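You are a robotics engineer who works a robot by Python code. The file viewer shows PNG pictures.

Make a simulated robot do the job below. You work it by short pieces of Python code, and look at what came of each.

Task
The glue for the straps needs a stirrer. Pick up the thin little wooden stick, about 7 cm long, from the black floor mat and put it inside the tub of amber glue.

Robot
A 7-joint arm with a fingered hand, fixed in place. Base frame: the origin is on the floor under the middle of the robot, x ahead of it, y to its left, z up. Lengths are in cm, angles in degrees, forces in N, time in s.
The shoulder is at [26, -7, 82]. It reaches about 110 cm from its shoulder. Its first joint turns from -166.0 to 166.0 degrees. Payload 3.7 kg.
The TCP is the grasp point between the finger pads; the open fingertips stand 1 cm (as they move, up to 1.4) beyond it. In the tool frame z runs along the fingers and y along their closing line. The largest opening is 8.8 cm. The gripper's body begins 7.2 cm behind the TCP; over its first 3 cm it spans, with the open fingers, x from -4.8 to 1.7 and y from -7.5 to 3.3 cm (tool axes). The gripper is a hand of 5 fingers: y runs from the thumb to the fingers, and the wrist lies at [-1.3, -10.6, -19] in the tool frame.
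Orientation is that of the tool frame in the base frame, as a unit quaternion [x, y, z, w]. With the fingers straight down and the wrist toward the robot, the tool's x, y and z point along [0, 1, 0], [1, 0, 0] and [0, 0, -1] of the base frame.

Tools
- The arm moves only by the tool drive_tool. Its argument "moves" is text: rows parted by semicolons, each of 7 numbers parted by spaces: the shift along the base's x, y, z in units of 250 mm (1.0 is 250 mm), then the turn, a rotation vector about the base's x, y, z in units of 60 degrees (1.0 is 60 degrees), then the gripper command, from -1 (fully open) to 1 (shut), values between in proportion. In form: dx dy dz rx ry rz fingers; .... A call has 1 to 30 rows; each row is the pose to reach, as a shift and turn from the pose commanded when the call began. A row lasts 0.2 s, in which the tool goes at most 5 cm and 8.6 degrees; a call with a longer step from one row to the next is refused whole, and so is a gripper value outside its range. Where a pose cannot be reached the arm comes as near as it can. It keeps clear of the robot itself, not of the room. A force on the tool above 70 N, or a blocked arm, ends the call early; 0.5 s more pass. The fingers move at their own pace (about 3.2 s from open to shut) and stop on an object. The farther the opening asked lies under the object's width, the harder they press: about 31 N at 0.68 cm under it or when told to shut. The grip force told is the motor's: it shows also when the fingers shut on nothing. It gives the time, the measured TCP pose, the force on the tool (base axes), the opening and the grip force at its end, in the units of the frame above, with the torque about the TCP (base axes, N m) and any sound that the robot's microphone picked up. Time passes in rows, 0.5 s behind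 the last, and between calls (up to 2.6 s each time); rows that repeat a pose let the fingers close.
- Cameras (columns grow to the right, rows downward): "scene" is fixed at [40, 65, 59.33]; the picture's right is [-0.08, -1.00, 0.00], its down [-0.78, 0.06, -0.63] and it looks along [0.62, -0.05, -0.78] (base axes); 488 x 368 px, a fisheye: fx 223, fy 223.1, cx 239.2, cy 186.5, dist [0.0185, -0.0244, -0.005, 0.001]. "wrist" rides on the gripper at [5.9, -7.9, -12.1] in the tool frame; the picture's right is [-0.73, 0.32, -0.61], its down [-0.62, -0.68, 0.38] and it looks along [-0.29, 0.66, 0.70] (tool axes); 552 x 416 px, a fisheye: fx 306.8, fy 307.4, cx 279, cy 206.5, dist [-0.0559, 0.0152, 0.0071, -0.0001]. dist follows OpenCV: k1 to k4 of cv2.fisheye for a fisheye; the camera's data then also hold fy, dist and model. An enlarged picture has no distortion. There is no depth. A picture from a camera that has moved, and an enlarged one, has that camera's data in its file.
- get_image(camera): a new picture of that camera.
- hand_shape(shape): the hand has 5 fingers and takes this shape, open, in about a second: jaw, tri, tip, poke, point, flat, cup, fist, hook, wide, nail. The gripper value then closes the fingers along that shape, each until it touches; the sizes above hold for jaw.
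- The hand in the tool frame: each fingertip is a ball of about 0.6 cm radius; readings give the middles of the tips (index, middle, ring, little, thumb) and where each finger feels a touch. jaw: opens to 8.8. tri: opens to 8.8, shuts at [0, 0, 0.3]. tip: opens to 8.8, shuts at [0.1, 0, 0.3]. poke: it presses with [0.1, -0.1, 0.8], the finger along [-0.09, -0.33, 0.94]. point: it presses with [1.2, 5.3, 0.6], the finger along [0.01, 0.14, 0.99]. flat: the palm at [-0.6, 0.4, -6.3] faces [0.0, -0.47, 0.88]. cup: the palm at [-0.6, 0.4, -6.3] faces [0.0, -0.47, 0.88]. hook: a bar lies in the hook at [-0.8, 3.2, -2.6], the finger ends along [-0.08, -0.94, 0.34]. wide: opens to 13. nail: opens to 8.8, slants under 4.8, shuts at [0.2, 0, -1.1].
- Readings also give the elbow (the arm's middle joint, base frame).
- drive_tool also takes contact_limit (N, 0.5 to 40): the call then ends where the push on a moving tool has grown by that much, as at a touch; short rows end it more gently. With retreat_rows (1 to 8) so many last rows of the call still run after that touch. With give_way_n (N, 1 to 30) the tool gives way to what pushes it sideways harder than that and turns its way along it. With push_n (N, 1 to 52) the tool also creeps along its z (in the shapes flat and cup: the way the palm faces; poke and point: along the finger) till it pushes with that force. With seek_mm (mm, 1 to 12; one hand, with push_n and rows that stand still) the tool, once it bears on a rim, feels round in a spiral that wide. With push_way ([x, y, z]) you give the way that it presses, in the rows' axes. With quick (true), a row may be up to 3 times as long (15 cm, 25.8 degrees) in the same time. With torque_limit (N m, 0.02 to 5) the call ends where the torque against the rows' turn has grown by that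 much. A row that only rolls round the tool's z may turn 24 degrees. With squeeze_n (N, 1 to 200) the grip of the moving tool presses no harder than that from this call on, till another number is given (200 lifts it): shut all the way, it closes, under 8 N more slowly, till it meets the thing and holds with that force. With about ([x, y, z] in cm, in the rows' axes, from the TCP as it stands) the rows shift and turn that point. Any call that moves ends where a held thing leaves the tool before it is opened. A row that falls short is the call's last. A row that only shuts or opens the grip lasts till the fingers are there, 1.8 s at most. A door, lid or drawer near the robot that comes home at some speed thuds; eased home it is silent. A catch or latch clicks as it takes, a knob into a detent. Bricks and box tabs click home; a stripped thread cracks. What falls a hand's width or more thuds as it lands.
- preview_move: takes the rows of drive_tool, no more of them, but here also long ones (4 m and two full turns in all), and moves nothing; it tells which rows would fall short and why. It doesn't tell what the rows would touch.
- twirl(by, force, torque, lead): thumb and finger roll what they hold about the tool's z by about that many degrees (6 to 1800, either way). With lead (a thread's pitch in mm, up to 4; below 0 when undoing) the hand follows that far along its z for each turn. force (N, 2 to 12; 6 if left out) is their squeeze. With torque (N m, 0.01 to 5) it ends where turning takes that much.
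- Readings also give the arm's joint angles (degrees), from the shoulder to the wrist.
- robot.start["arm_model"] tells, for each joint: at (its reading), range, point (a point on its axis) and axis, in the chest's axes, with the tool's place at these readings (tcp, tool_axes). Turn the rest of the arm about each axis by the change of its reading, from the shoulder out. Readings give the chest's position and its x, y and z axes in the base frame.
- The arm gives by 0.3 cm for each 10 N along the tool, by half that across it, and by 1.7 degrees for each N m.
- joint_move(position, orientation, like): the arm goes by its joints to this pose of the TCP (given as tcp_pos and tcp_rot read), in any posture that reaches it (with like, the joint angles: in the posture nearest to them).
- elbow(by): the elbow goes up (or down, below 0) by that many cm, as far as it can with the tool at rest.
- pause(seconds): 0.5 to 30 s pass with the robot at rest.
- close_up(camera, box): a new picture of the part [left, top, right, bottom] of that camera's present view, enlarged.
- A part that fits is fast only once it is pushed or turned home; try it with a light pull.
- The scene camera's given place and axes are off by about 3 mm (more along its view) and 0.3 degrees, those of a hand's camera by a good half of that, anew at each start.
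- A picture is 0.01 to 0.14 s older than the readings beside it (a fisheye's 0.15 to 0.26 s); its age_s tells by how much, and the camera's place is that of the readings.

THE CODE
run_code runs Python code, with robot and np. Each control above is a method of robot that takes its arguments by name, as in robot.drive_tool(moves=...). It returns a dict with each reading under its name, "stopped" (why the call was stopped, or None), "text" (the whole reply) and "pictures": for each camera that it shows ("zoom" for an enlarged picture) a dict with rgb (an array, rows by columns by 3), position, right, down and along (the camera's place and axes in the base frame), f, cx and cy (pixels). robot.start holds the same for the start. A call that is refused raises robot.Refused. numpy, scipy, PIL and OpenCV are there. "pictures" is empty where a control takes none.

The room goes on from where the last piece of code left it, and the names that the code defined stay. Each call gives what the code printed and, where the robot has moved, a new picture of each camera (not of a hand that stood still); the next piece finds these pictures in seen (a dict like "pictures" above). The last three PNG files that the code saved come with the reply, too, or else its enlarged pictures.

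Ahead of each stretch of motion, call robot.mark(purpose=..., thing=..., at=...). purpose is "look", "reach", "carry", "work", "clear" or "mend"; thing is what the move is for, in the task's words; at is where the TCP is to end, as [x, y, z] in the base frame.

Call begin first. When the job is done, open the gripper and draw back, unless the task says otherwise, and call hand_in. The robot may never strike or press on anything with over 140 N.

Request:
begin()

```text
The code runs in /workdir/runs/start0.
time_s: 0.0
tcp_pos: [43.81, 35.53, 35.36]
tcp_rot: [0.708, 0.707, 0.001, 0.0]
force: [-0.2, 0.1, -0.1]
torque: [-0.02, 0.0, 0.0]
opening: 8.79
gripper_force: 0.1
shape: jaw
fingertips: [[0.47, 4.92, 0.21], [-0.89, 4.96, 0.32], [-2.28, 5.0, 0.06], [-3.61, 4.8, -1.61], [0.07, -4.93, 0.09]]
joint angles: [-83.2, 68.2, -3.3, 121.6, 68.0, -36.5, 17.0]
elbow: [31.7, 37.5, 95.48]
chest position: [25.86, -0.36, 82.11]
chest axes: [[1.0, 0.0004, 0.0019], [-0.0004, 1.0, 0.0029], [-0.0019, -0.0029, 1.0]]
at 0 s; pictures: scene, wrist
```

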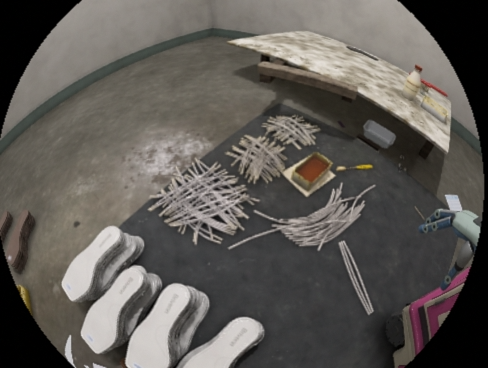

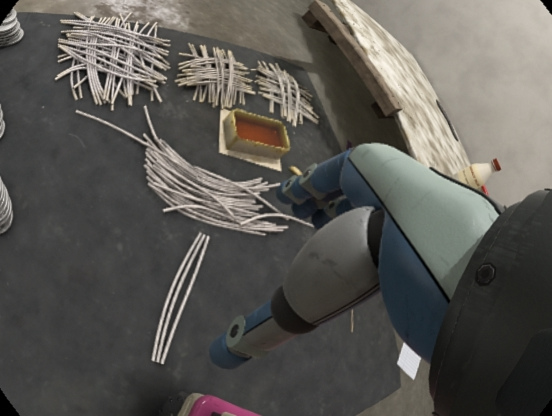

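```python
from PIL import Image
print(robot.start.keys())
print(robot.start['arm_model'])
for k,p in robot.start['pictures'].items():
    print(k,{a:b for a,b in p.items() if a!='rgb'})
z1=robot.close_up(camera='scene',box=[390,180,470,240])
z2=robot.close_up(camera='wrist',box=[310,285,400,355])
z3=robot.close_up(camera='scene',box=[270,130,390,220])
for i,z in enumerate([z1,z2,z3]):
    print({a:b for a,b in z['pictures']['zoom'].items() if a!='rgb'}, z['pictures']['zoom']['rgb'].shape)
    Image.fromarray(z['pictures']['zoom']['rgb']).save(f'z{i}.png')
```

```text
dict_keys(['stopped', 'text', 'time_s', 'tcp_pos', 'tcp_rot', 'force', 'torque', 'opening', 'gripper_force', 'shape', 'fingertips', 'joint angles', 'elbow', 'chest position', 'chest axes', 'pictures', 'arm_model'])
{'at': [-83.21, 68.19, -3.3, 121.62, 68.05, -36.53, 17.0], 'range': [[-164.0, 164.0], [-84.0, 118.0], [-147.0, 147.0], [2.0, 147.0], [-164.0, 164.0], [-115.0, 115.0], [-172.0, 172.0]], 'point': [[0.13, -6.81, -16.08], [0.16, -6.76, -0.08], [1.7, 6.16, 5.08], [5.72, 37.79, 13.23], [6.69, 39.51, -0.52], [7.43, 34.49, -28.18], [11.63, 34.46, -33.78]], 'axis': [[-0.0019, -0.0029, -1.0], [-0.993, 0.1183, 0.0015], [0.1105, 0.923, 0.3686], [-0.9889, 0.1391, -0.0519], [0.0265, -0.1785, -0.9836], [-0.2341, 0.9555, -0.1797], [0.5998, -0.0035, -0.8001]], 'slides': [False, False, False, False, False, False, False], 'tcp': [17.98, 35.66, -47.19], 'tool_axes': [[-0.0002, 1.0, -0.0046], [1.0, 0.0002, -0.0025], [-0.0025, -0.0046, -1.0]]}
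scene {'position': array([40.  , 65.  , 59.33]), 'right': array([-0.0819, -0.9966,  0.    ]), 'down': array([-0.7773,  0.0639, -0.6258]), 'along': array([ 0.6237, -0.0513, -0.78  ]), 'f': 223.0, 'cx': 239.2, 'cy': 186.5, 'fy': 223.1, 'dist': array([ 0.0185, -0.0244, -0.005 ,  0.001 ]), 'model': 'fisheye', 'age_s': 0.235}
wrist {'position': array([36.07, 41.3 , 47.44]), 'right': array([ 0.3216, -0.7258,  0.6082]), 'down': array([-0.6806, -0.6237, -0.3845]), 'along': array([ 0.6584, -0.2903, -0.6946]), 'f': 306.8, 'cx': 279.0, 'cy': 206.5, 'fy': 307.4, 'dist': array([-0.0559,  0.0152,  0.0071, -0.0001]), 'model': 'fisheye', 'age_s': 0.163}
{'position': array([40.  , 65.  , 59.33]), 'right': array([-0.0819, -0.9966,  0.    ]), 'down': array([-0.7773,  0.0639, -0.6258]), 'along': array([ 0.6237, -0.0513, -0.78  ]), 'f': 473.0, 'cx': -378.3, 'cy': 155.1, 'age_s': 0.235} (488, 488, 3)
{'position': array([36.07, 41.3 , 47.44]), 'right': array([ 0.3216, -0.7258,  0.6082]), 'down': array([-0.6806, -0.6237, -0.3845]), 'along': array([ 0.6584, -0.2903, -0.6946]), 'f': 1521.6, 'cx': -158.6, 'cy': -359.5, 'age_s': 0.163} (552, 552, 3)
{'position': array([40.  , 65.  , 59.33]), 'right': array([-0.0819, -0.9966,  0.    ]), 'down': array([-0.7773,  0.0639, -0.6258]), 'along': array([ 0.6237, -0.0513, -0.78  ]), 'f': 714.9, 'cx': -99.8, 'cy': 289.9, 'age_s': 0.235} (488, 488, 3)
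at 0 s; pictures: z0.png, z1.png, z2.png
```

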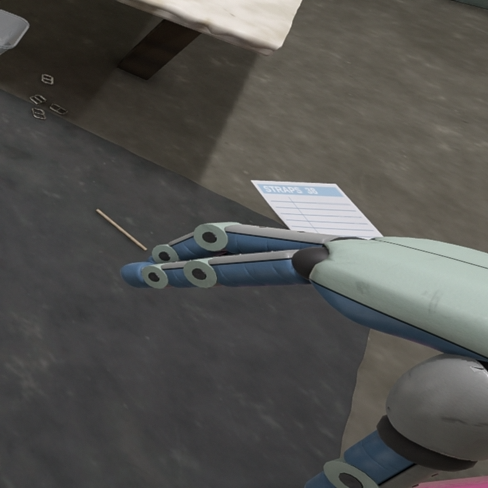

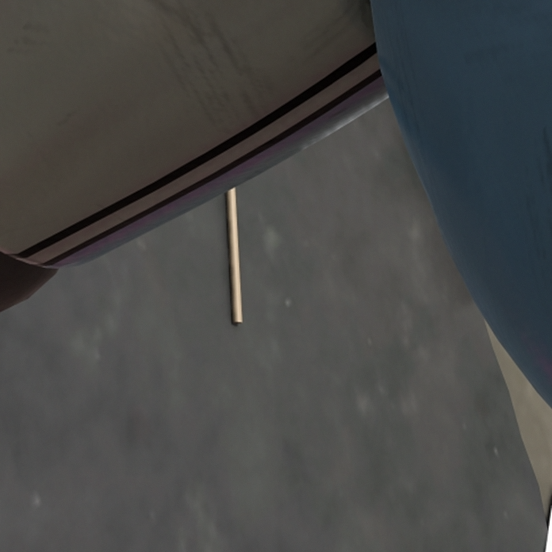

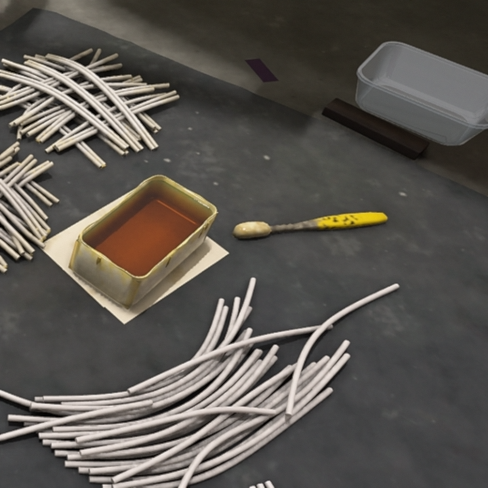

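```python
import cv2
def ray(p,u,v):
    if p.get('model')=='fisheye':
        K=np.array([[p['f'],0,p['cx']],[0,p['fy'],p['cy']],[0,0,1.]])
        x,y=cv2.fisheye.undistortPoints(np.array([[[u,v]]],float),K,np.array(p['dist'],float))[0,0]
    else:
        x,y=(u-p['cx'])/p['f'],(v-p['cy'])/p['f']
    d=x*np.array(p['right'])+y*np.array(p['down'])+np.array(p['along'])
    return np.array(p['position'],float),d/np.linalg.norm(d)
def onz(p,u,v,z):
    o,d=ray(p,u,v); return o+d*(z-o[2])/d[2]
def tri(*rs):
    A=np.zeros((3,3));b=np.zeros(3)
    for o,d in rs:
        M=np.eye(3)-np.outer(d,d);A+=M;b+=M@o
    x=np.linalg.solve(A,b)
    return x,[float(np.linalg.norm(np.cross(x-o,d))) for o,d in rs]
def proj(p,X):
    v=np.array(X,float)-p['position']
    c=np.array([v@p['right'],v@p['down'],v@p['along']])
    if p.get('model')=='fisheye':
        K=np.array([[p['f'],0,p['cx']],[0,p['fy'],p['cy']],[0,0,1.]])
        return cv2.fisheye.distortPoints((c[:2]/c[2]).reshape(1,1,2),K,np.array(p['dist'],float))[0,0]
    return np.array([p['cx']+p['f']*c[0]/c[2],p['cy']+p['f']*c[1]/c[2]])
np.set_printoptions(precision=2,suppress=True)
P1,P2,P3=[z['pictures']['zoom'] for z in (z1,z2,z3)]
print(onz(P1,97,210,.5),onz(P1,146,249,.5),onz(P2,237,322,.5),onz(P2,231,190,.5))
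print(tri(ray(P1,146,249),ray(P2,237,322)))
def zoom(cam,box,name):
    p=robot.close_up(camera=cam,box=box)['pictures']['zoom']
    Image.fromarray(p['rgb']).save(name); return p
Q1=zoom('scene',[405,198,435,228],'z0.png')
Q2=zoom('scene',[278,143,342,200],'z1.png')
Q3=zoom('wrist',[210,95,300,180],'z2.png')
```

```text
[71.13 -7.13  0.5 ] [64.63 -9.38  0.5 ] [65.03 -8.93  0.5 ] [70.35 -7.28  0.5 ]
(array([63.73, -6.68,  2.62]), [0.01555897041433762, 0.015558970414331701])
at 0 s; pictures: z0.png, z1.png, z2.png
```

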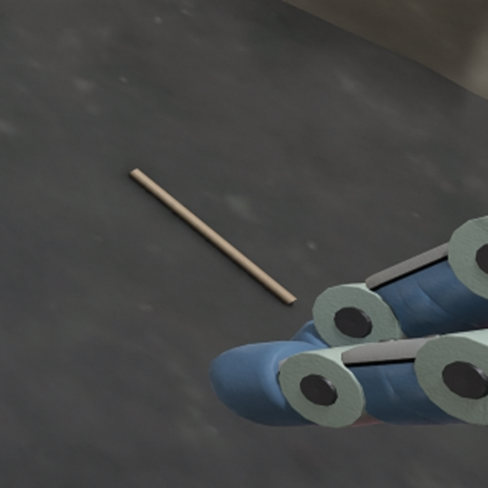

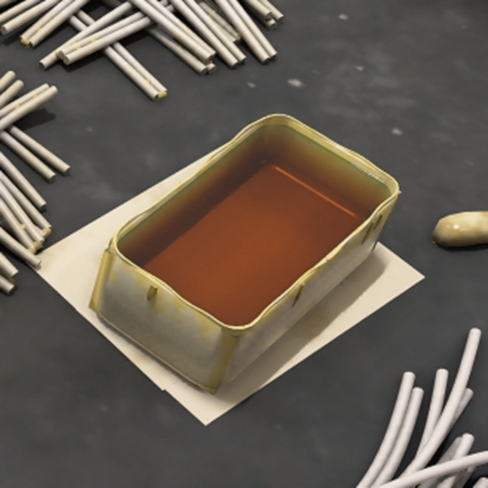

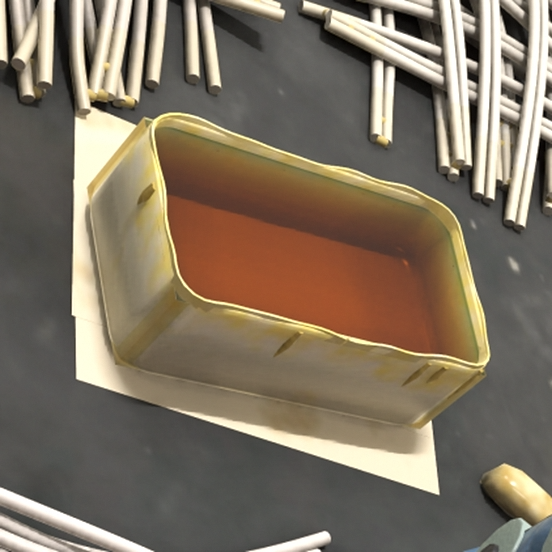

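```python
for n,a,b in [('pap near',(205,425),(77,379)),('pap right',(425,277),(439,494)),('A',(112,243),(158,116)),('B',(236,330),(187,297)),('C',(398,188),(486,365)),('D',(277,115),(450,209)),('spot',(296,83),(514,264)),('drip',(152,293),(146,194)),('drip2',(298,294),(288,343)),('botB',(214,393),(118,364))]:
    print(n,tri(ray(Q2,*a),ray(Q3,*b)))
for z in (0.3,0.6,1.0):
    a,b=onz(Q1,133,173,z),onz(Q1,293,301,z);print(a,b,np.linalg.norm(a-b),np.degrees(np.arctan2(*(a-b)[[1,0]])))
print(np.linalg.norm(onz(P2,231,300,.5)-onz(P2,241,300,.5)))
S=robot.get_image(camera='scene')['pictures']['scene']
Image.fromarray(S['rgb']).resize((1464,1104),Image.LANCZOS).save('z0.png')
zoom('scene',[370,160,488,368],'z1.png');
zoom('scene',[330,70,470,230],'z2.png');
```

```text
pap near (array([80.14, 39.23,  1.51]), [0.07393823533424682, 0.07393823533424328])
pap right (array([88.24, 25.45,  1.78]), [0.06281891809807419, 0.06281891809807444])
A (array([87.64, 42.93,  6.53]), [0.07206159192042753, 0.07206159192041971])
B (array([82.24, 38.29,  5.97]), [0.0506411890300156, 0.05064118903002335])
C (array([90.07, 27.9 ,  6.63]), [0.0948881550302707, 0.09488815503025844])
D (array([95.53, 32.4 ,  6.87]), [0.09798753544304216, 0.09798753544304616])
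spot (array([103.3 ,  27.42,   1.91]), [0.06589115798143146, 0.06589115798140183])
drip (array([84.94, 41.51,  5.82]), [0.06480399726375584, 0.06480399726375873])
drip2 (array([84.52, 34.48,  5.54]), [0.04713986520914797, 0.04713986520915259])
botB (array([81.68, 38.46,  1.9 ]), [0.04974156040569661, 0.04974156040569884])
[71.19 -7.29  0.3 ] [64.64 -9.54  0.3 ] 6.925065061148798 18.945369877169707
[71.03 -6.92  0.6 ] [64.51 -9.16  0.6 ] 6.8898707613292975 18.94536987716978
[70.82 -6.43  1.  ] [64.35 -8.66  1.  ] 6.842945028236642 18.9453698771698
0.6774322433045116
at 0 s; pictures: z0.png, z1.png, z2.png
```

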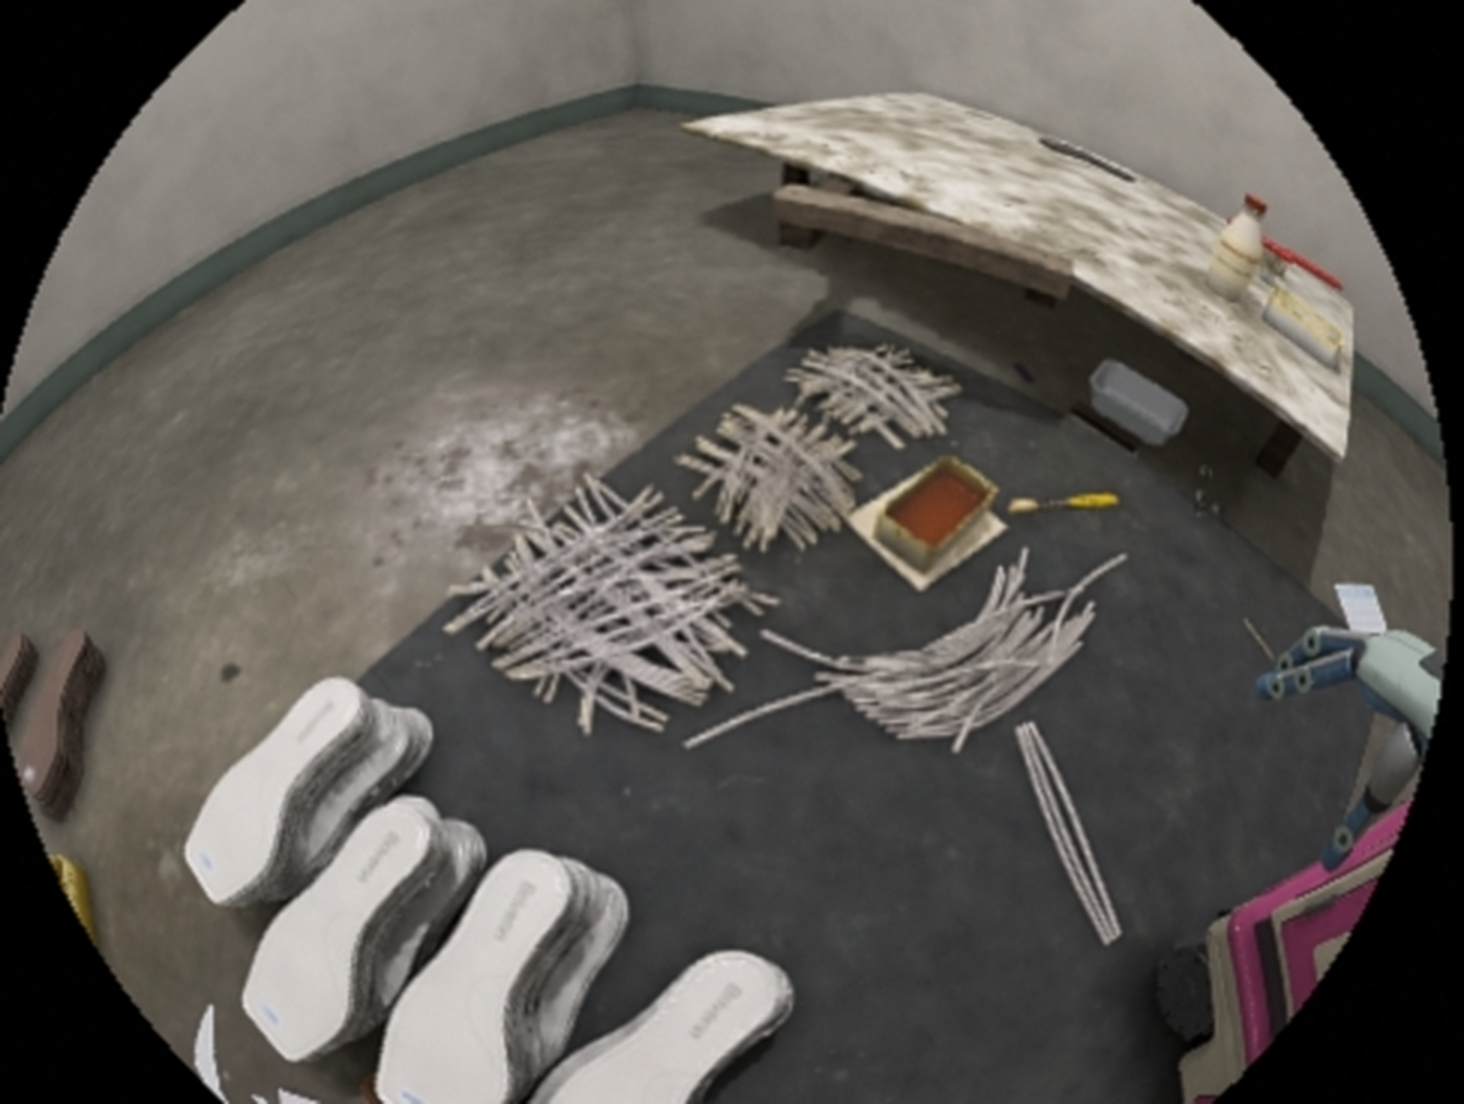

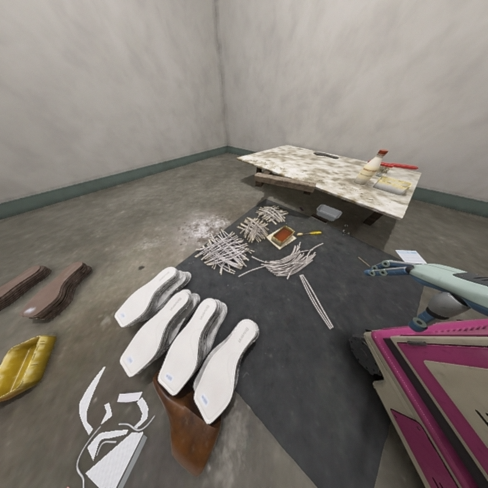

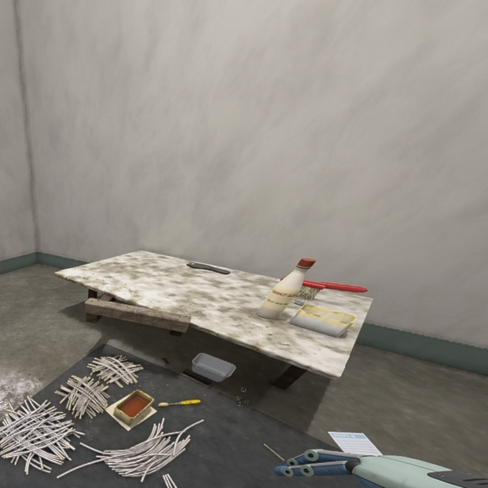

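```python
from scipy.spatial.transform import Rotation as Rot
R0=Rot.from_matrix(np.array([[0,1,0],[1,0,0],[0,0,-1.]]).T)
def Ryaw(a): return Rot.from_euler('z',a,degrees=True)*R0
cmd={'p':np.array(robot.start['tcp_pos'],float),'R':Rot.from_quat(robot.start['tcp_rot']),'g':-1.}
def rows(ps):
    out=[]
    for p,R,g in ps:
        d=(np.array(p)-cmd['p'])/25; r=(R*cmd['R'].inv()).as_rotvec(degrees=True)/60
        out.append(' '.join(f'{v:.5f}' for v in [*d,*r,g]))
    return '; '.join(out)
def ease(n,a=0.25):
    t=(np.arange(n*50)+.5)/(n*50); v=np.minimum(1,np.minimum(t,1-t)/a); s=np.cumsum(v)/v.sum()
    return s[49::50]
def line(p,R,g,n):
    rv=(R*cmd['R'].inv()).as_rotvec()
    return [(cmd['p']+(np.array(p)-cmd['p'])*s,Rot.from_rotvec(rv*s)*cmd['R'],cmd['g']+(g-cmd['g'])*s) for s in ease(n)]
def go(ps,**k):
    r=robot.drive_tool(moves=rows(ps),**k)
    cmd.update(p=np.array(ps[-1][0],float),R=ps[-1][1],g=ps[-1][2])
    print(r['text']); return r
print(robot.preview_move(moves=rows([([67.7,-8,12],Ryaw(-71),.6),([67.7,-8,1],Ryaw(-71),.6),([67.7,-8,12],Ryaw(-71),.6),([78,14,18],Ryaw(-17),.6),([89.5,35,15],Ryaw(37),.6),([89.5,35,5],Ryaw(37),.6)]))['text'])
W=robot.start['pictures']['wrist']
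print('table leg foot',onz(S,423,157,0),'corner at heights',[onz(S,447,153,h) for h in (10,15,20)])
print('bottle cap',tri(ray(S,418,67),ray(W,497,165)))
```

```text
would fall short: row 1, 2, 3, 4, 5, 6 (row 1: the arm would meet the robot's body; short by 48.0 cm and 62.0 degrees; no clear posture reaches the last pose from here)
fingertips at the last pose, as now bent (base frame): [[93.2, 38.3, 4.6], [94.1, 37.3, 4.5], [94.9, 36.1, 4.8], [95.6, 35.0, 6.4], [85.6, 32.0, 4.7]]
table leg foot [ 99.32 -36.72   0.  ] corner at heights [array([ 92.61, -45.89,  10.  ]), array([ 87.28, -34.65,  15.  ]), array([ 81.95, -23.41,  20.  ])]
bottle cap (array([116.31, -21.85,  41.39]), [0.08469304689903508, 0.08469304689902982])
at 0 s; pictures: scene, wrist
```

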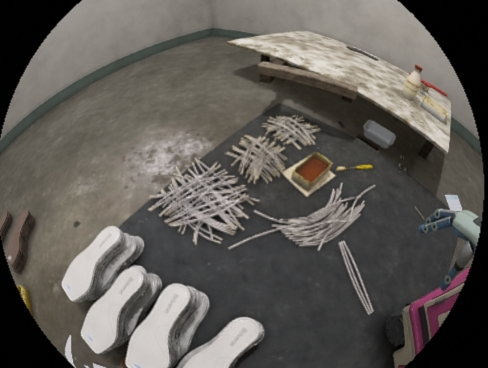

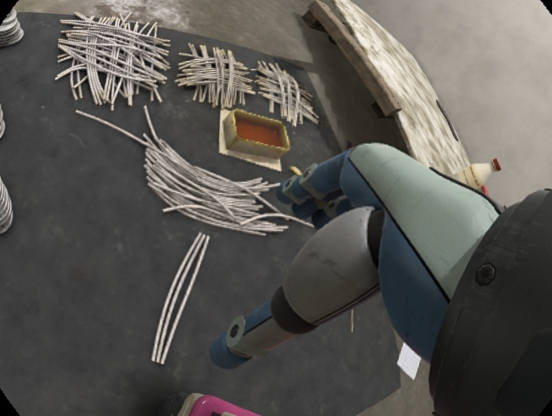

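```python
T1=zoom('scene',[385,85,470,170],'z0.png')
T2=zoom('wrist',[340,60,510,200],'z1.png')
T3=zoom('scene',[380,270,470,360],'z2.png')
for via in ([62,32,33],[68,25,30],[70,30,35]):
    print(via,robot.preview_move(moves=rows([(via,Ryaw(-10),0),([67.7,-8,12],Ryaw(-71),.6),([67.7,-8,1],Ryaw(-71),.6),([67.7,-8,12],Ryaw(-71),.6),([78,14,18],Ryaw(-17),.6),([89.5,35,15],Ryaw(37),.6),([89.5,35,5],Ryaw(37),.6)]))['text'])
```

```text
[62, 32, 33] would fall short: row 7 (row 7: joint 2 at its end (1 is at the shoulder); short by 0.6 cm and 0.0 degrees; no clear posture reaches the last pose from here)
fingertips at the last pose, as now bent (base frame): [[93.2, 38.3, 4.6], [94.1, 37.3, 4.5], [94.9, 36.1, 4.8], [95.6, 35.0, 6.4], [85.6, 32.0, 4.7]]
[68, 25, 30] would fall short: row 7 (row 7: joint 2 at its end (1 is at the shoulder); short by 0.5 cm and 0.0 degrees; no clear posture reaches the last pose from here)
fingertips at the last pose, as now bent (base frame): [[93.2, 38.3, 4.6], [94.1, 37.3, 4.5], [94.9, 36.1, 4.8], [95.6, 35.0, 6.4], [85.6, 32.0, 4.7]]
[70, 30, 35] would fall short: row 7 (row 7: joint 2 at its end (1 is at the shoulder); short by 0.6 cm and 0.0 degrees; no clear posture reaches the last pose from here)
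fingertips at the last pose, as now bent (base frame): [[93.2, 38.3, 4.6], [94.1, 37.3, 4.5], [94.9, 36.1, 4.8], [95.6, 35.0, 6.4], [85.6, 32.0, 4.7]]
at 0 s; pictures: scene, wrist, z0.png, z1.png, z2.png
```

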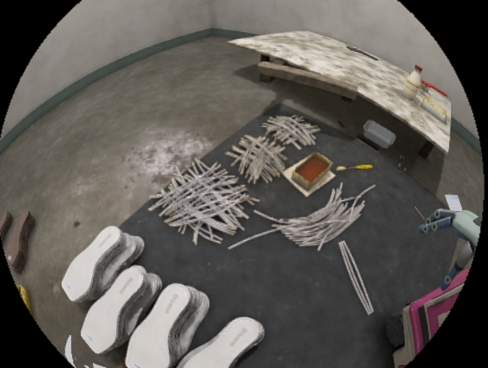

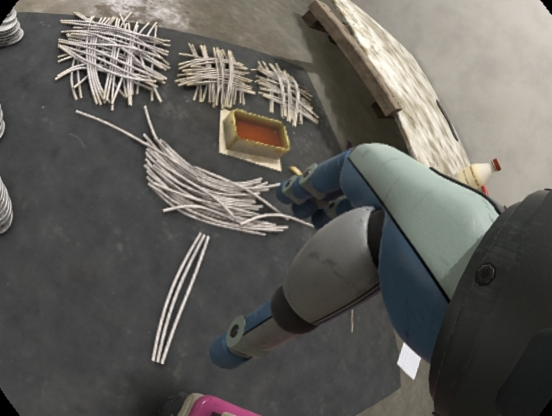

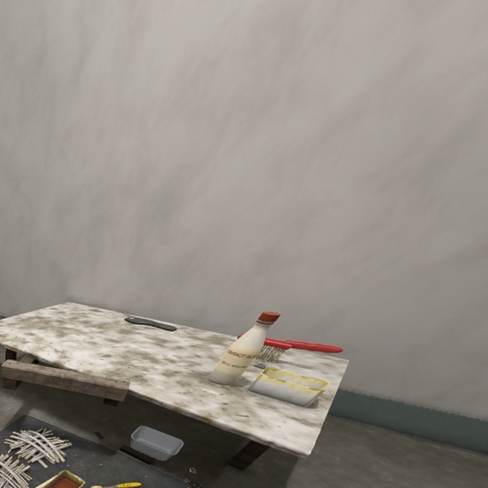

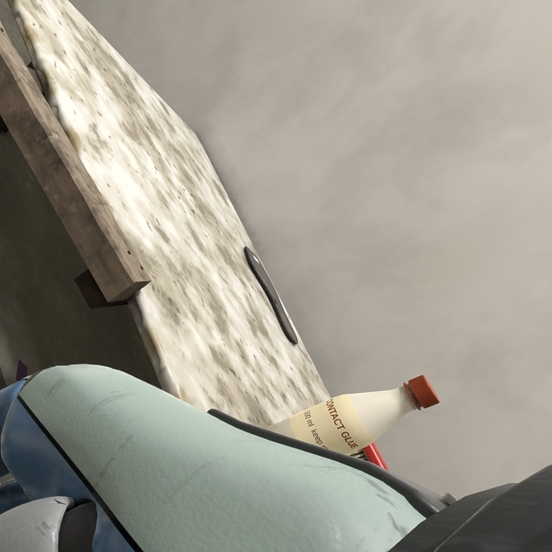

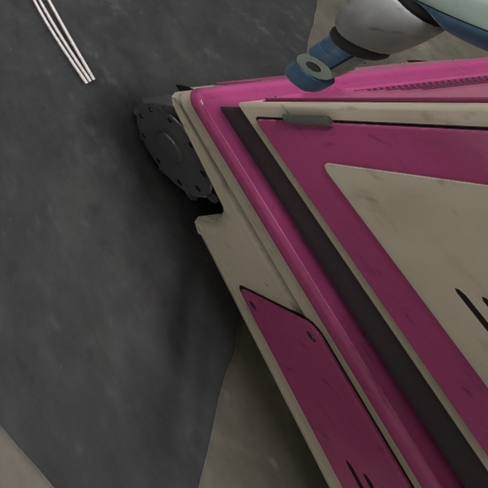

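```python
cap,e=tri(ray(T1,269,316),ray(T2,423,392));print(cap,e)
print('beam end',tri(ray(T1,128,392),ray(T2,135,282)),'knife',tri(ray(T1,177,329),ray(T2,296,343)),tri(ray(T1,124,319),ray(T2,247,248)))
for h in (14,16,18,20,22): print(h,onz(T1,226,378,h),onz(T1,311,454,h),onz(T1,128,392,h))
def bez(ctrl,R,g,n,rot=lambda s:s,gf=lambda s:s):
    P=np.array([cmd['p'],*ctrl],float)
    def B(t):
        Q=P.copy()
        while len(Q)>1: Q=Q[:-1]*(1-t)+Q[1:]*t
        return Q[0]
    ts=np.linspace(0,1,400);pts=np.array([B(t) for t in ts]);L=np.r_[0,np.cumsum(np.linalg.norm(np.diff(pts,axis=0),axis=1))]
    rv=(R*cmd['R'].inv()).as_rotvec()
    ps=[(B(np.interp(s*L[-1],L,ts)),Rot.from_rotvec(rv*rot(s))*cmd['R'],cmd['g']+(g-cmd['g'])*gf(s)) for s in ease(n)]
    al=[(cmd['p'],cmd['R'],0)]+ps
    print('len',L[-1],'max step',max(np.linalg.norm(a[0]-b[0]) for a,b in zip(al,al[1:])),max(np.degrees((a[1]*b[1].inv()).magnitude()) for a,b in zip(al,al[1:])))
    return ps
ps=bez([[66,33,35],[67.5,-3,25],[67.5,-7.7,11]],Ryaw(-71),.3,22)
print(robot.preview_move(moves=rows(ps))['text'])
```

```text
[115.27 -21.03  41.45] [0.13552127922115348, 0.13552127922113405]
beam end (array([106.24,  15.74,  26.75]), [0.3084439371568044, 0.3084439371568242]) knife (array([164.43, -36.16,  25.81]), [0.1502569775569656, 0.1502569775569677]) (array([186.2 , -22.  ,  25.14]), [0.1466332476334325, 0.14663324763344085])
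14 [140.38 -51.73  14.  ] [ 88.92 -38.93  14.  ] [131.39  -2.77  14.  ]
16 [135.95 -46.58  16.  ] [ 86.77 -34.34  16.  ] [127.35   0.22  16.  ]
18 [131.52 -41.43  18.  ] [ 84.61 -29.76  18.  ] [123.32   3.21  18.  ]
20 [127.09 -36.28  20.  ] [ 82.45 -25.17  20.  ] [119.29   6.2   20.  ]
22 [122.67 -31.13  22.  ] [ 80.29 -20.59  22.  ] [115.26   9.19  22.  ]
len 61.05566723277226 max step 3.699813225417677 4.298127087025523
every row is in reach
fingertips at the last pose, as now bent (base frame): [[69.6, -12.2, 10.6], [68.4, -12.8, 10.5], [67.0, -13.2, 10.8], [65.7, -13.4, 12.4], [65.9, -3.0, 10.7]]
at 0 s; pictures: scene, wrist
```

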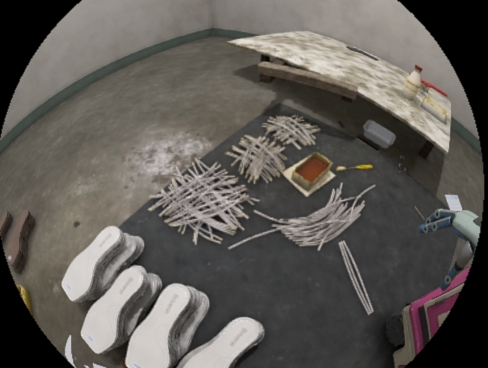

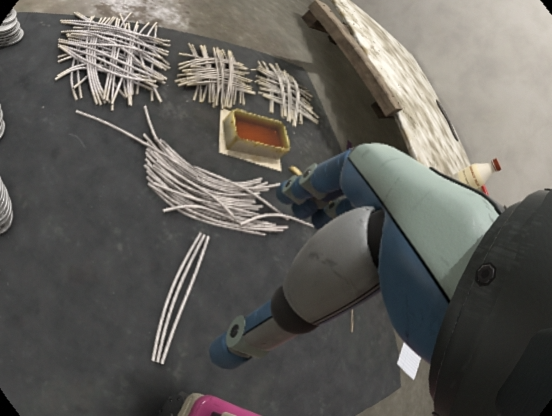

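```python
robot.mark(purpose='reach',thing='thin wooden stick',at=[67.6,-7.8,1.0])
print(robot.hand_shape(shape='nail')['text'])
ps=bez([[65,33,35],[65,-2,25],[66.8,-7.0,10]],Ryaw(-71),.66,20)
pv=robot.preview_move(moves=rows(ps))['text'];print(pv)
if 'every row' in pv: r=go(ps)
```

```text
time_s: 0.9
tcp_pos: [43.8, 35.36, 35.37]
tcp_rot: [0.708, 0.707, 0.001, 0.0]
force: [-0.4, -0.1, -0.3]
torque: [0.01, -0.03, 0.0]
opening: 8.83
gripper_force: 0.1
shape: nail
fingertips: [[0.1, 4.92, 0.13], [-0.81, -0.31, -3.52], [-2.05, -0.58, -4.25], [-3.12, -0.68, -4.64], [0.07, -4.93, 0.09]]
joint angles: [-83.2, 68.2, -3.3, 121.7, 68.0, -36.7, 17.2]
elbow: [31.66, 37.5, 95.91]
chest position: [25.85, -0.37, 82.11]
chest axes: [[1.0, 0.0, 0.0019], [0.0, 1.0, 0.0029], [-0.0019, -0.0029, 1.0]]
len 60.21652076813343 max step 4.013830957589673 4.727939795728075
every row is in reach
fingertips at the last pose, as now bent (base frame): [[68.5, -11.7, 9.6], [66.0, -7.0, 13.3], [64.7, -7.2, 14.0], [63.7, -7.4, 14.5], [65.2, -2.3, 9.7]]
time_s: 6.0
tcp_pos: [66.9, -7.05, 9.83]
tcp_rot: [0.986, 0.165, 0.001, 0.001]
force: [-0.5, -0.6, -0.3]
torque: [0.0, 0.0, -0.03]
opening: 1.45
gripper_force: 0.0
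shape: nail
fingertips: [[0.21, 1.45, -0.98], [-0.7, -0.33, -4.04], [-2.12, -0.63, -4.66], [-3.0, -0.68, -5.23], [0.14, -1.47, -1.14]]
joint angles: [-33.0, 102.7, -14.6, 96.0, 70.7, -22.7, 38.7]
elbow: [64.15, 16.43, 67.82]
joints allow a turn about the tool's z of: [270.0, -320.0]
chest position: [25.82, -0.33, 82.08]
chest axes: [[1.0, 0.0, 0.0014], [0.0, 1.0, 0.0037], [-0.0014, -0.0037, 1.0]]
at 6 s; pictures: scene, wrist
```

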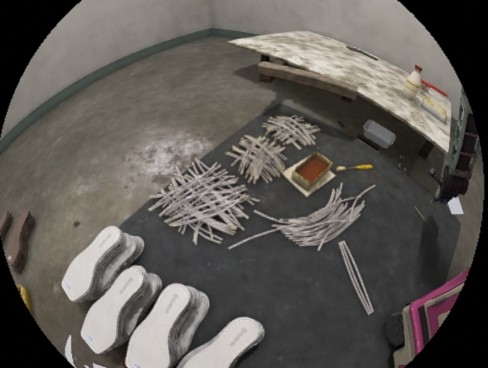

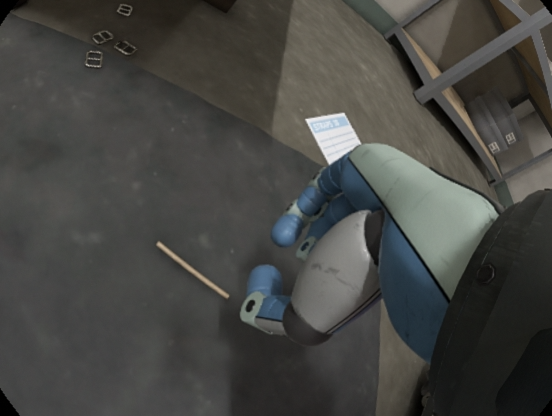

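```python
W1=seen['wrist'];print({a:b for a,b in W1.items() if a!='rgb'})
U1=zoom('wrist',[145,222,240,317],'z0.png')
U2=zoom('scene',[405,198,435,228],'z1.png')
U3=zoom('wrist',[215,190,345,340],'z2.png')
def ends(p,thr=30):
    im=p['rgb'].astype(int);m=((im[...,0]-im[...,2])>thr*0.5)&(im[...,0]>90)
    n,l,st,_=cv2.connectedComponentsWithStats(m.astype(np.uint8));i=1+np.argmax(st[1:,4])
    y,x=np.nonzero(l==i);X=np.c_[x,y].astype(float);c=X.mean(0);u=np.linalg.svd(X-c,full_matrices=False)[2][0]
    if u[0]<0:u=-u
    t=(X-c)@u;L=np.sqrt(12)*t.std()
    return c-u*L/2,c+u*L/2,len(x)/L
a1,b1,w1=ends(U1);a2,b2,w2=ends(U2);print(a1,b1,w1,a2,b2,w2,U1['f'])
print(tri(ray(U1,*a1),ray(Q1,133,173)),tri(ray(U1,*b1),ray(Q1,293,301)),tri(ray(U1,*b1),ray(P2,237,322)))
for z in (0,0.3,.6,1,1.5):
    a,b=onz(U1,*a1,z),onz(U1,*b1,z);print(a,b,(a+b)/2,np.linalg.norm(a-b),np.degrees(np.arctan2(*(a-b)[[1,0]])))
```

```text
{'position': array([69.79,  2.38, 21.86]), 'right': array([-0.58, -0.54,  0.61]), 'down': array([-0.81,  0.44, -0.38]), 'along': array([-0.06, -0.72, -0.69]), 'f': 306.8, 'cx': 279.0, 'cy': 206.5, 'fy': 307.4, 'dist': array([-0.06,  0.02,  0.01, -0.  ]), 'model': 'fisheye', 'age_s': 0.179}
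[109.03 119.68] [482.75 387.96] 27.41712925130535 [133.64 170.31] [293.01 300.25] 8.257270391479638 1483.2
(array([71.38, -7.  ,  0.38]), [0.300031888537138, 0.3000318885371557]) (array([64.75, -9.24,  0.31]), [0.24635797064870515, 0.24635797064871015]) (array([65.  , -8.9 ,  0.54]), [0.011914507591092145, 0.011914507591087965])
[71.67 -7.    0.  ] [64.87 -9.2  -0.  ] [68.27 -8.1  -0.  ] 7.149998692536866 17.88818366743949
[71.65 -6.87  0.3 ] [64.94 -9.04  0.3 ] [68.29 -7.96  0.3 ] 7.051874282300783 17.888183667439453
[71.62 -6.74  0.6 ] [65.   -8.88  0.6 ] [68.31 -7.81  0.6 ] 6.953749872064688 17.888183667439474
[71.59 -6.57  1.  ] [65.09 -8.67  1.  ] [68.34 -7.62  1.  ] 6.822917325083218 17.888183667439492
[71.54 -6.36  1.5 ] [65.21 -8.4   1.5 ] [68.38 -7.38  1.5 ] 6.659376641356399 17.88818366743946
at 6 s; pictures: z0.png, z1.png, z2.png
```

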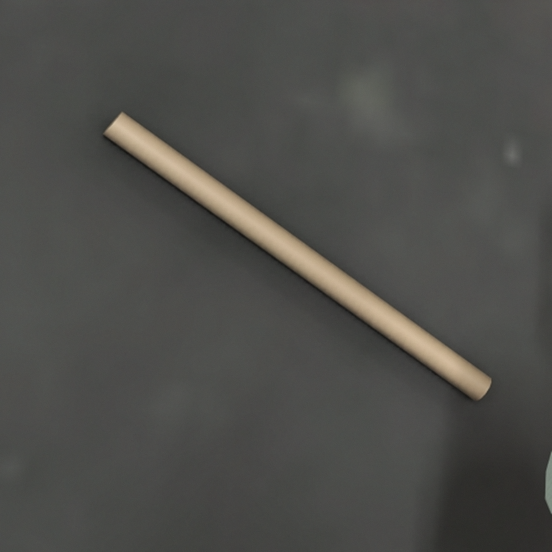

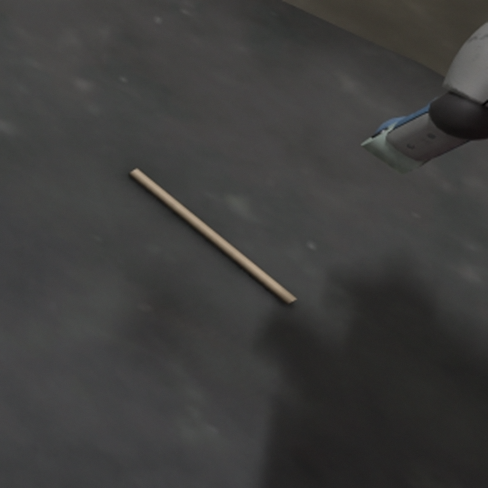

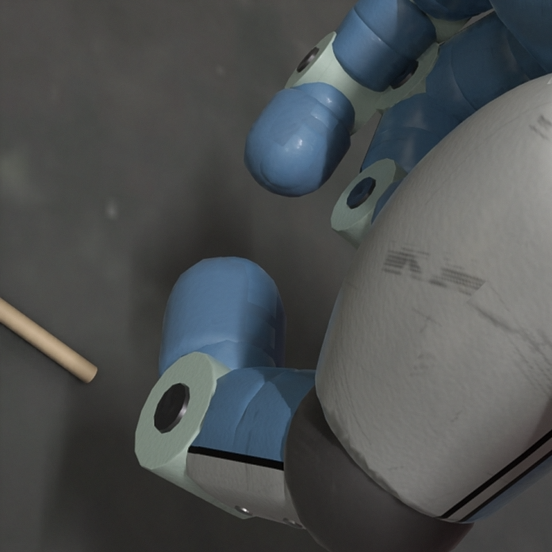

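```python
Rg=Ryaw(-72)
mid=np.array([68.3,-7.9,0])
tgt=mid-Rg.apply([0.18,0,0]);tgt[2]=1.5
robot.mark(purpose='reach',thing='thin wooden stick',at=[float(v) for v in tgt])
r=go(line(tgt,Rg,.66,7))
Wn=robot.get_image(camera='wrist')['pictures']['wrist']
V1=zoom('wrist',[190,180,340,330],'z0.png')
V2=zoom('scene',[405,192,441,228],'z1.png')
def tips(r):
    return np.array(r['tcp_pos'])+Rot.from_quat(r['tcp_rot']).apply(np.array(r['fingertips']))
t=tips(r);print(t,proj(V1,t[0]),proj(V1,t[4]))
```

```text
time_s: 7.7
tcp_pos: [68.25, -7.94, 1.21]
tcp_rot: [0.988, 0.157, 0.001, 0.0]
force: [0.3, -0.1, 0.8]
torque: [-0.02, 0.0, -0.03]
opening: 1.45
gripper_force: 0.2
shape: nail
fingertips: [[0.21, 1.45, -0.98], [-0.7, -0.33, -4.04], [-2.12, -0.63, -4.66], [-3.0, -0.68, -5.23], [0.14, -1.47, -1.14]]
joint angles: [-30.8, 113.1, -15.5, 79.6, 86.9, -21.1, 23.0]
elbow: [62.04, 12.93, 60.13]
joints allow a turn about the tool's z of: [190.0, -340.0]
chest position: [25.82, -0.33, 82.08]
chest axes: [[1.0, 0.0, 0.0014], [-0.0001, 1.0, 0.0037], [-0.0014, -0.0037, 1.0]]
[[68.9  -9.25  2.19]
 [67.47 -7.84  5.25]
 [66.03 -8.    5.87]
 [65.18 -8.23  6.43]
 [67.93 -6.5   2.35]] [349.96 185.2 ] [292.21 349.79]
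at 8 s; pictures: scene, wrist, z0.png, z1.png
```

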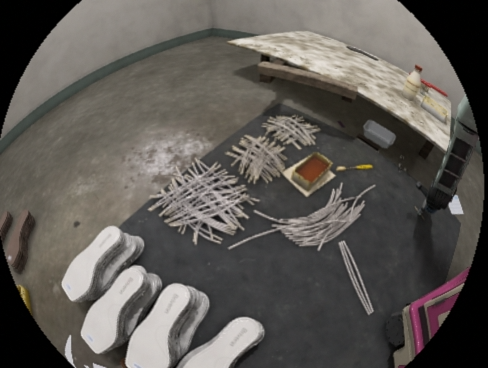

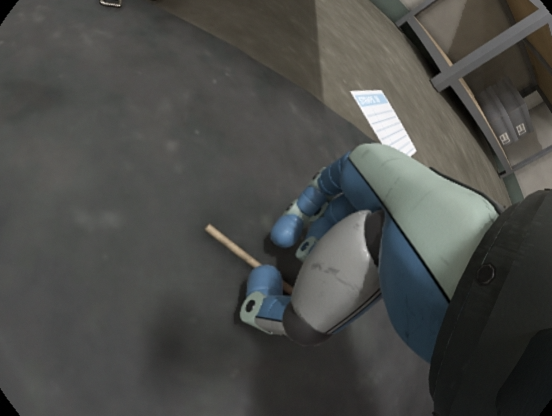

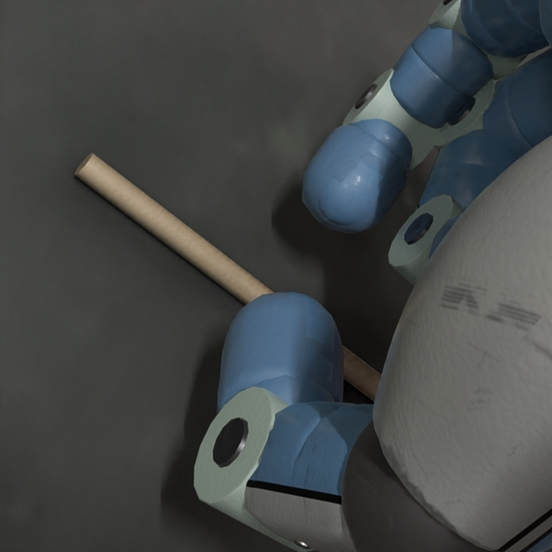

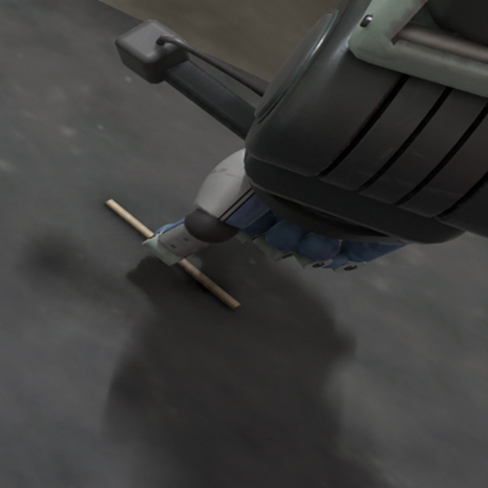

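```python
print(tri(ray(U1,113,123),ray(V1,85,166)))
Rt=Rot.from_quat(r['tcp_rot'])
for z in (.3,.5,.7):
    print(z,[Rt.inv().apply(onz(V1,*q,z)-r['tcp_pos']) for q in [(85,166),(255,293),(362,373)]])
```

```text
(array([71.5 , -6.6 ,  0.95]), [0.02899025685212896, 0.02899025685213317])
0.3 [array([3.36, 0.11, 0.92]), array([0.06, 0.13, 0.91]), array([-2.24,  0.15,  0.91])]
0.5 [array([ 3.4 , -0.01,  0.72]), array([0.15, 0.01, 0.71]), array([-2.12,  0.02,  0.71])]
0.7 [array([ 3.43, -0.14,  0.52]), array([ 0.24, -0.11,  0.51]), array([-2.  , -0.1 ,  0.51])]
at 8 s; pictures: none, as the robot has not moved
```

```python
robot.mark(purpose='reach',thing='thin wooden stick',at=[68.1,-7.9,0.2])
p=cmd['p']+Rg.apply([-0.1,-0.1,0])
r=go([(p+[0,0,-.25],Rg,.66)]+[(p+[0,0,-.45],Rg,.66)]*5,push_n=3)
V1=zoom('wrist',[190,180,340,330],'z0.png')
V2=zoom('scene',[405,198,435,228],'z1.png')
```

```text
time_s: 9.2
tcp_pos: [68.07, -7.85, 0.38]
tcp_rot: [0.988, 0.157, 0.001, 0.0]
force: [0.1, 0.1, -1.0]
mean force: [-0.17, -0.06, 0.17]
torque: [0.0, 0.01, 0.01]
opening: 1.45
gripper_force: 0.1
shape: nail
fingertips: [[0.21, 1.45, -0.98], [-0.7, -0.33, -4.04], [-2.12, -0.63, -4.66], [-3.0, -0.68, -5.23], [0.14, -1.47, -1.14]]
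joint angles: [-30.4, 114.1, -14.9, 77.9, 88.0, -21.7, 21.6]
elbow: [61.88, 12.7, 59.22]
joints allow a turn about the tool's z of: [180.0, -320.0]
chest position: [25.82, -0.34, 82.08]
chest axes: [[1.0, 0.0, 0.0014], [0.0, 1.0, 0.0037], [-0.0014, -0.0037, 1.0]]
at 9 s; pictures: scene, wrist, z0.png, z1.png
```

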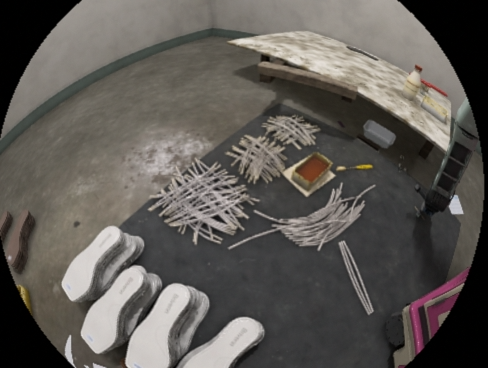

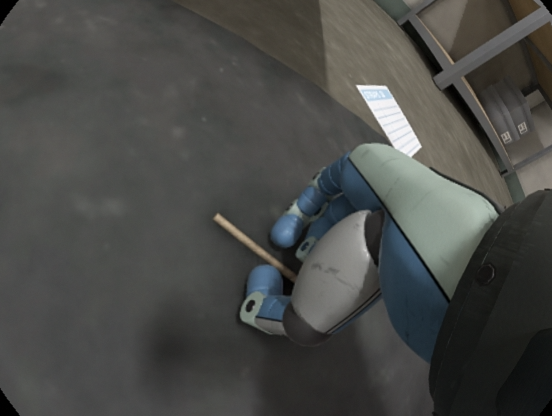

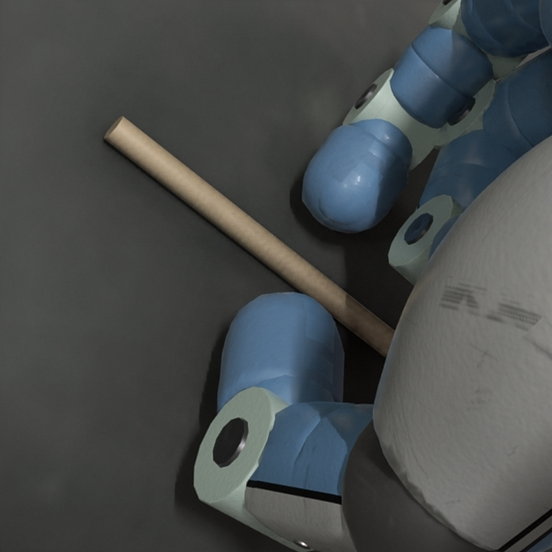

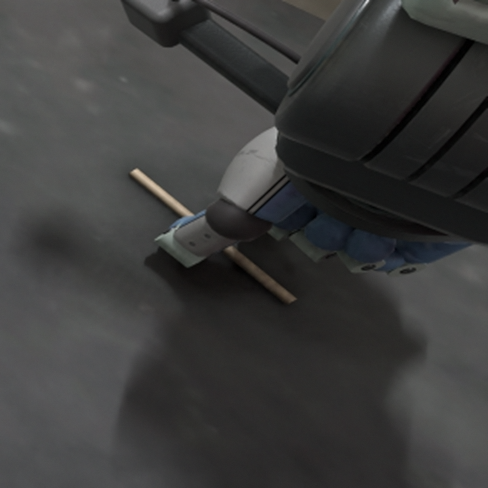

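```python
p=cmd['p'].copy()
r=go([(p+[0,0,-.15],Rg,.66)]*7,push_n=3)
V1=zoom('wrist',[190,180,340,330],'z0.png')
V2=zoom('scene',[405,198,435,228],'z1.png')
```

```text
time_s: 11.1
tcp_pos: [68.12, -7.87, -0.26]
tcp_rot: [0.988, 0.157, 0.001, 0.0]
force: [-0.4, 0.3, 3.1]
mean force: [0.07, -0.07, 2.01]
torque: [-0.04, -0.05, 0.01]
opening: 1.54
gripper_force: 0.1
shape: nail
fingertips: [[0.17, 1.3, -1.07], [-0.7, -0.33, -4.04], [-2.12, -0.63, -4.66], [-3.0, -0.68, -5.23], [0.2, -1.4, -1.19]]
touch: [[0.47, 0.98, -0.53], -, -, -, [-0.09, -1.03, -0.46]]
joint angles: [-29.9, 114.7, -14.7, 76.9, 88.6, -22.0, 20.6]
elbow: [62.18, 12.18, 58.71]
joints allow a turn about the tool's z of: [170.0, -320.0]
chest position: [25.82, -0.33, 82.08]
chest axes: [[1.0, 0.0, 0.0015], [0.0, 1.0, 0.0037], [-0.0015, -0.0037, 1.0]]
at 11 s; pictures: scene, wrist, z0.png, z1.png
```

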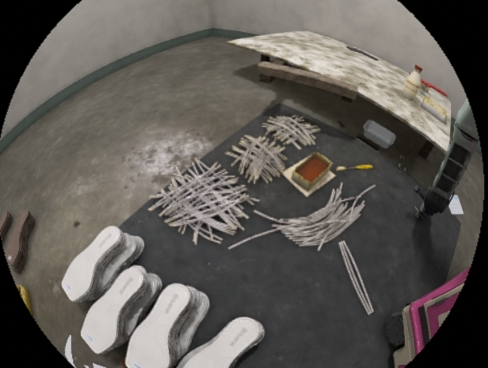

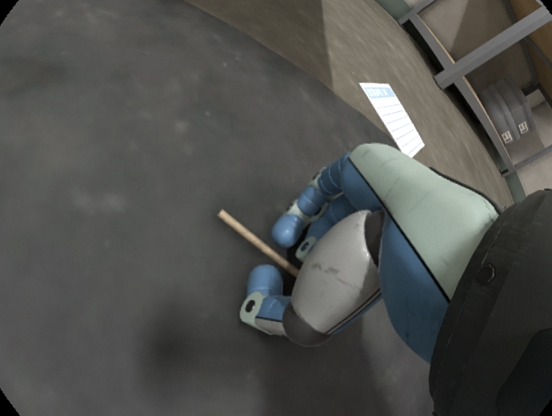

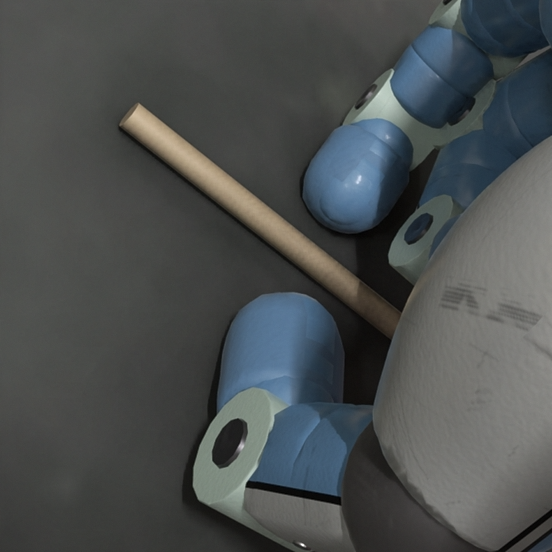

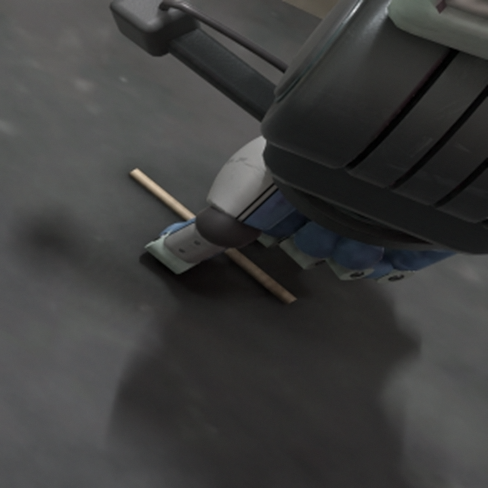

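```python
cmd['p']=np.array(r['tcp_pos'],float)
p=cmd['p'].copy()
r=go([(p,Rg,1)]*2,push_n=3,squeeze_n=5)
V1=zoom('wrist',[190,180,340,330],'z0.png')
```

```text
time_s: 12.6
tcp_pos: [68.11, -7.9, -0.28]
tcp_rot: [0.988, 0.157, 0.001, 0.0]
force: [0.0, -1.1, 1.2]
mean force: [0.27, -0.87, 2.17]
torque: [0.03, -0.01, -0.04]
opening: 0.12
gripper_force: 4.8
shape: nail
fingertips: [[0.38, 0.5, -1.07], [-0.72, -0.38, -4.29], [-2.08, -0.6, -4.94], [-2.98, -0.65, -5.4], [0.21, -0.77, -1.16]]
touch: [[0.31, 0.15, -0.66], -, -, -, [0.16, -0.31, -0.71]]
joint angles: [-29.9, 114.8, -14.7, 76.8, 88.6, -22.0, 20.6]
elbow: [61.94, 12.35, 58.66]
joints allow a turn about the tool's z of: [170.0, -320.0]
chest position: [25.82, -0.34, 82.08]
chest axes: [[1.0, 0.0, 0.0015], [0.0, 1.0, 0.0037], [-0.0015, -0.0037, 1.0]]
at 13 s; pictures: scene, wrist, z0.png
```

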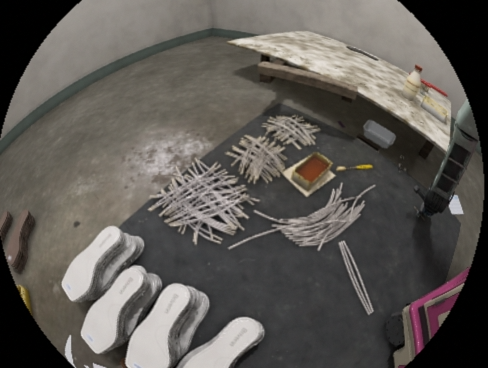

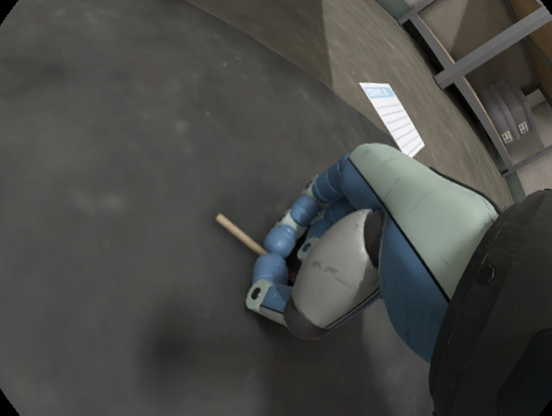

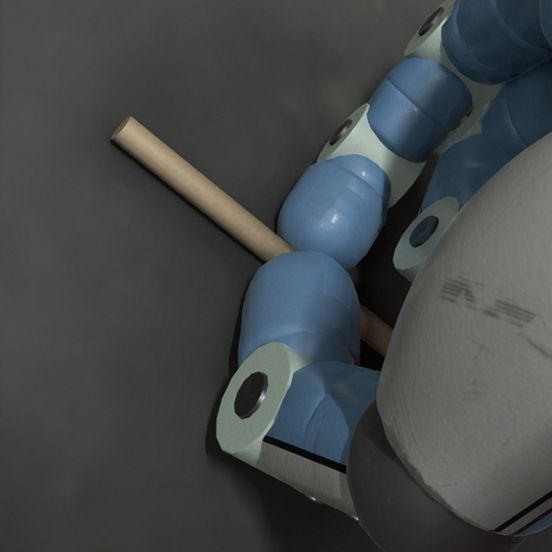

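```python
robot.mark(purpose='carry',thing='thin wooden stick',at=[88.8,35.2,5.0])
p=cmd['p'].copy()
r=go([(p+[0,0,h],Rg,1) for h in (.6,1.4,2.2,3.0,3.8,4.6)])
V1=zoom('wrist',[190,180,340,330],'z0.png')
V2=zoom('scene',[405,192,441,228],'z1.png')
```

```text
time_s: 14.3
tcp_pos: [68.01, -7.97, 4.5]
tcp_rot: [0.988, 0.157, 0.001, 0.0]
force: [0.7, 0.2, -0.2]
torque: [-0.03, 0.01, 0.02]
opening: 0.02
gripper_force: 5.5
shape: nail
fingertips: [[0.44, 0.44, -1.04], [-0.76, -0.18, -4.73], [-2.1, -0.46, -5.45], [-3.11, -0.53, -5.83], [0.18, -0.66, -1.22]]
touch: [[0.16, -0.01, -0.69], -, -, -, [0.1, -0.21, -0.67]]
joint angles: [-32.0, 109.3, -16.0, 85.8, 80.8, -20.4, 29.8]
elbow: [62.76, 14.44, 62.65]
joints allow a turn about the tool's z of: [270.0, -360.0]
chest position: [25.82, -0.34, 82.08]
chest axes: [[1.0, 0.0, 0.0014], [0.0, 1.0, 0.0037], [-0.0014, -0.0037, 1.0]]
at 14 s; pictures: scene, wrist, z0.png, z1.png
```

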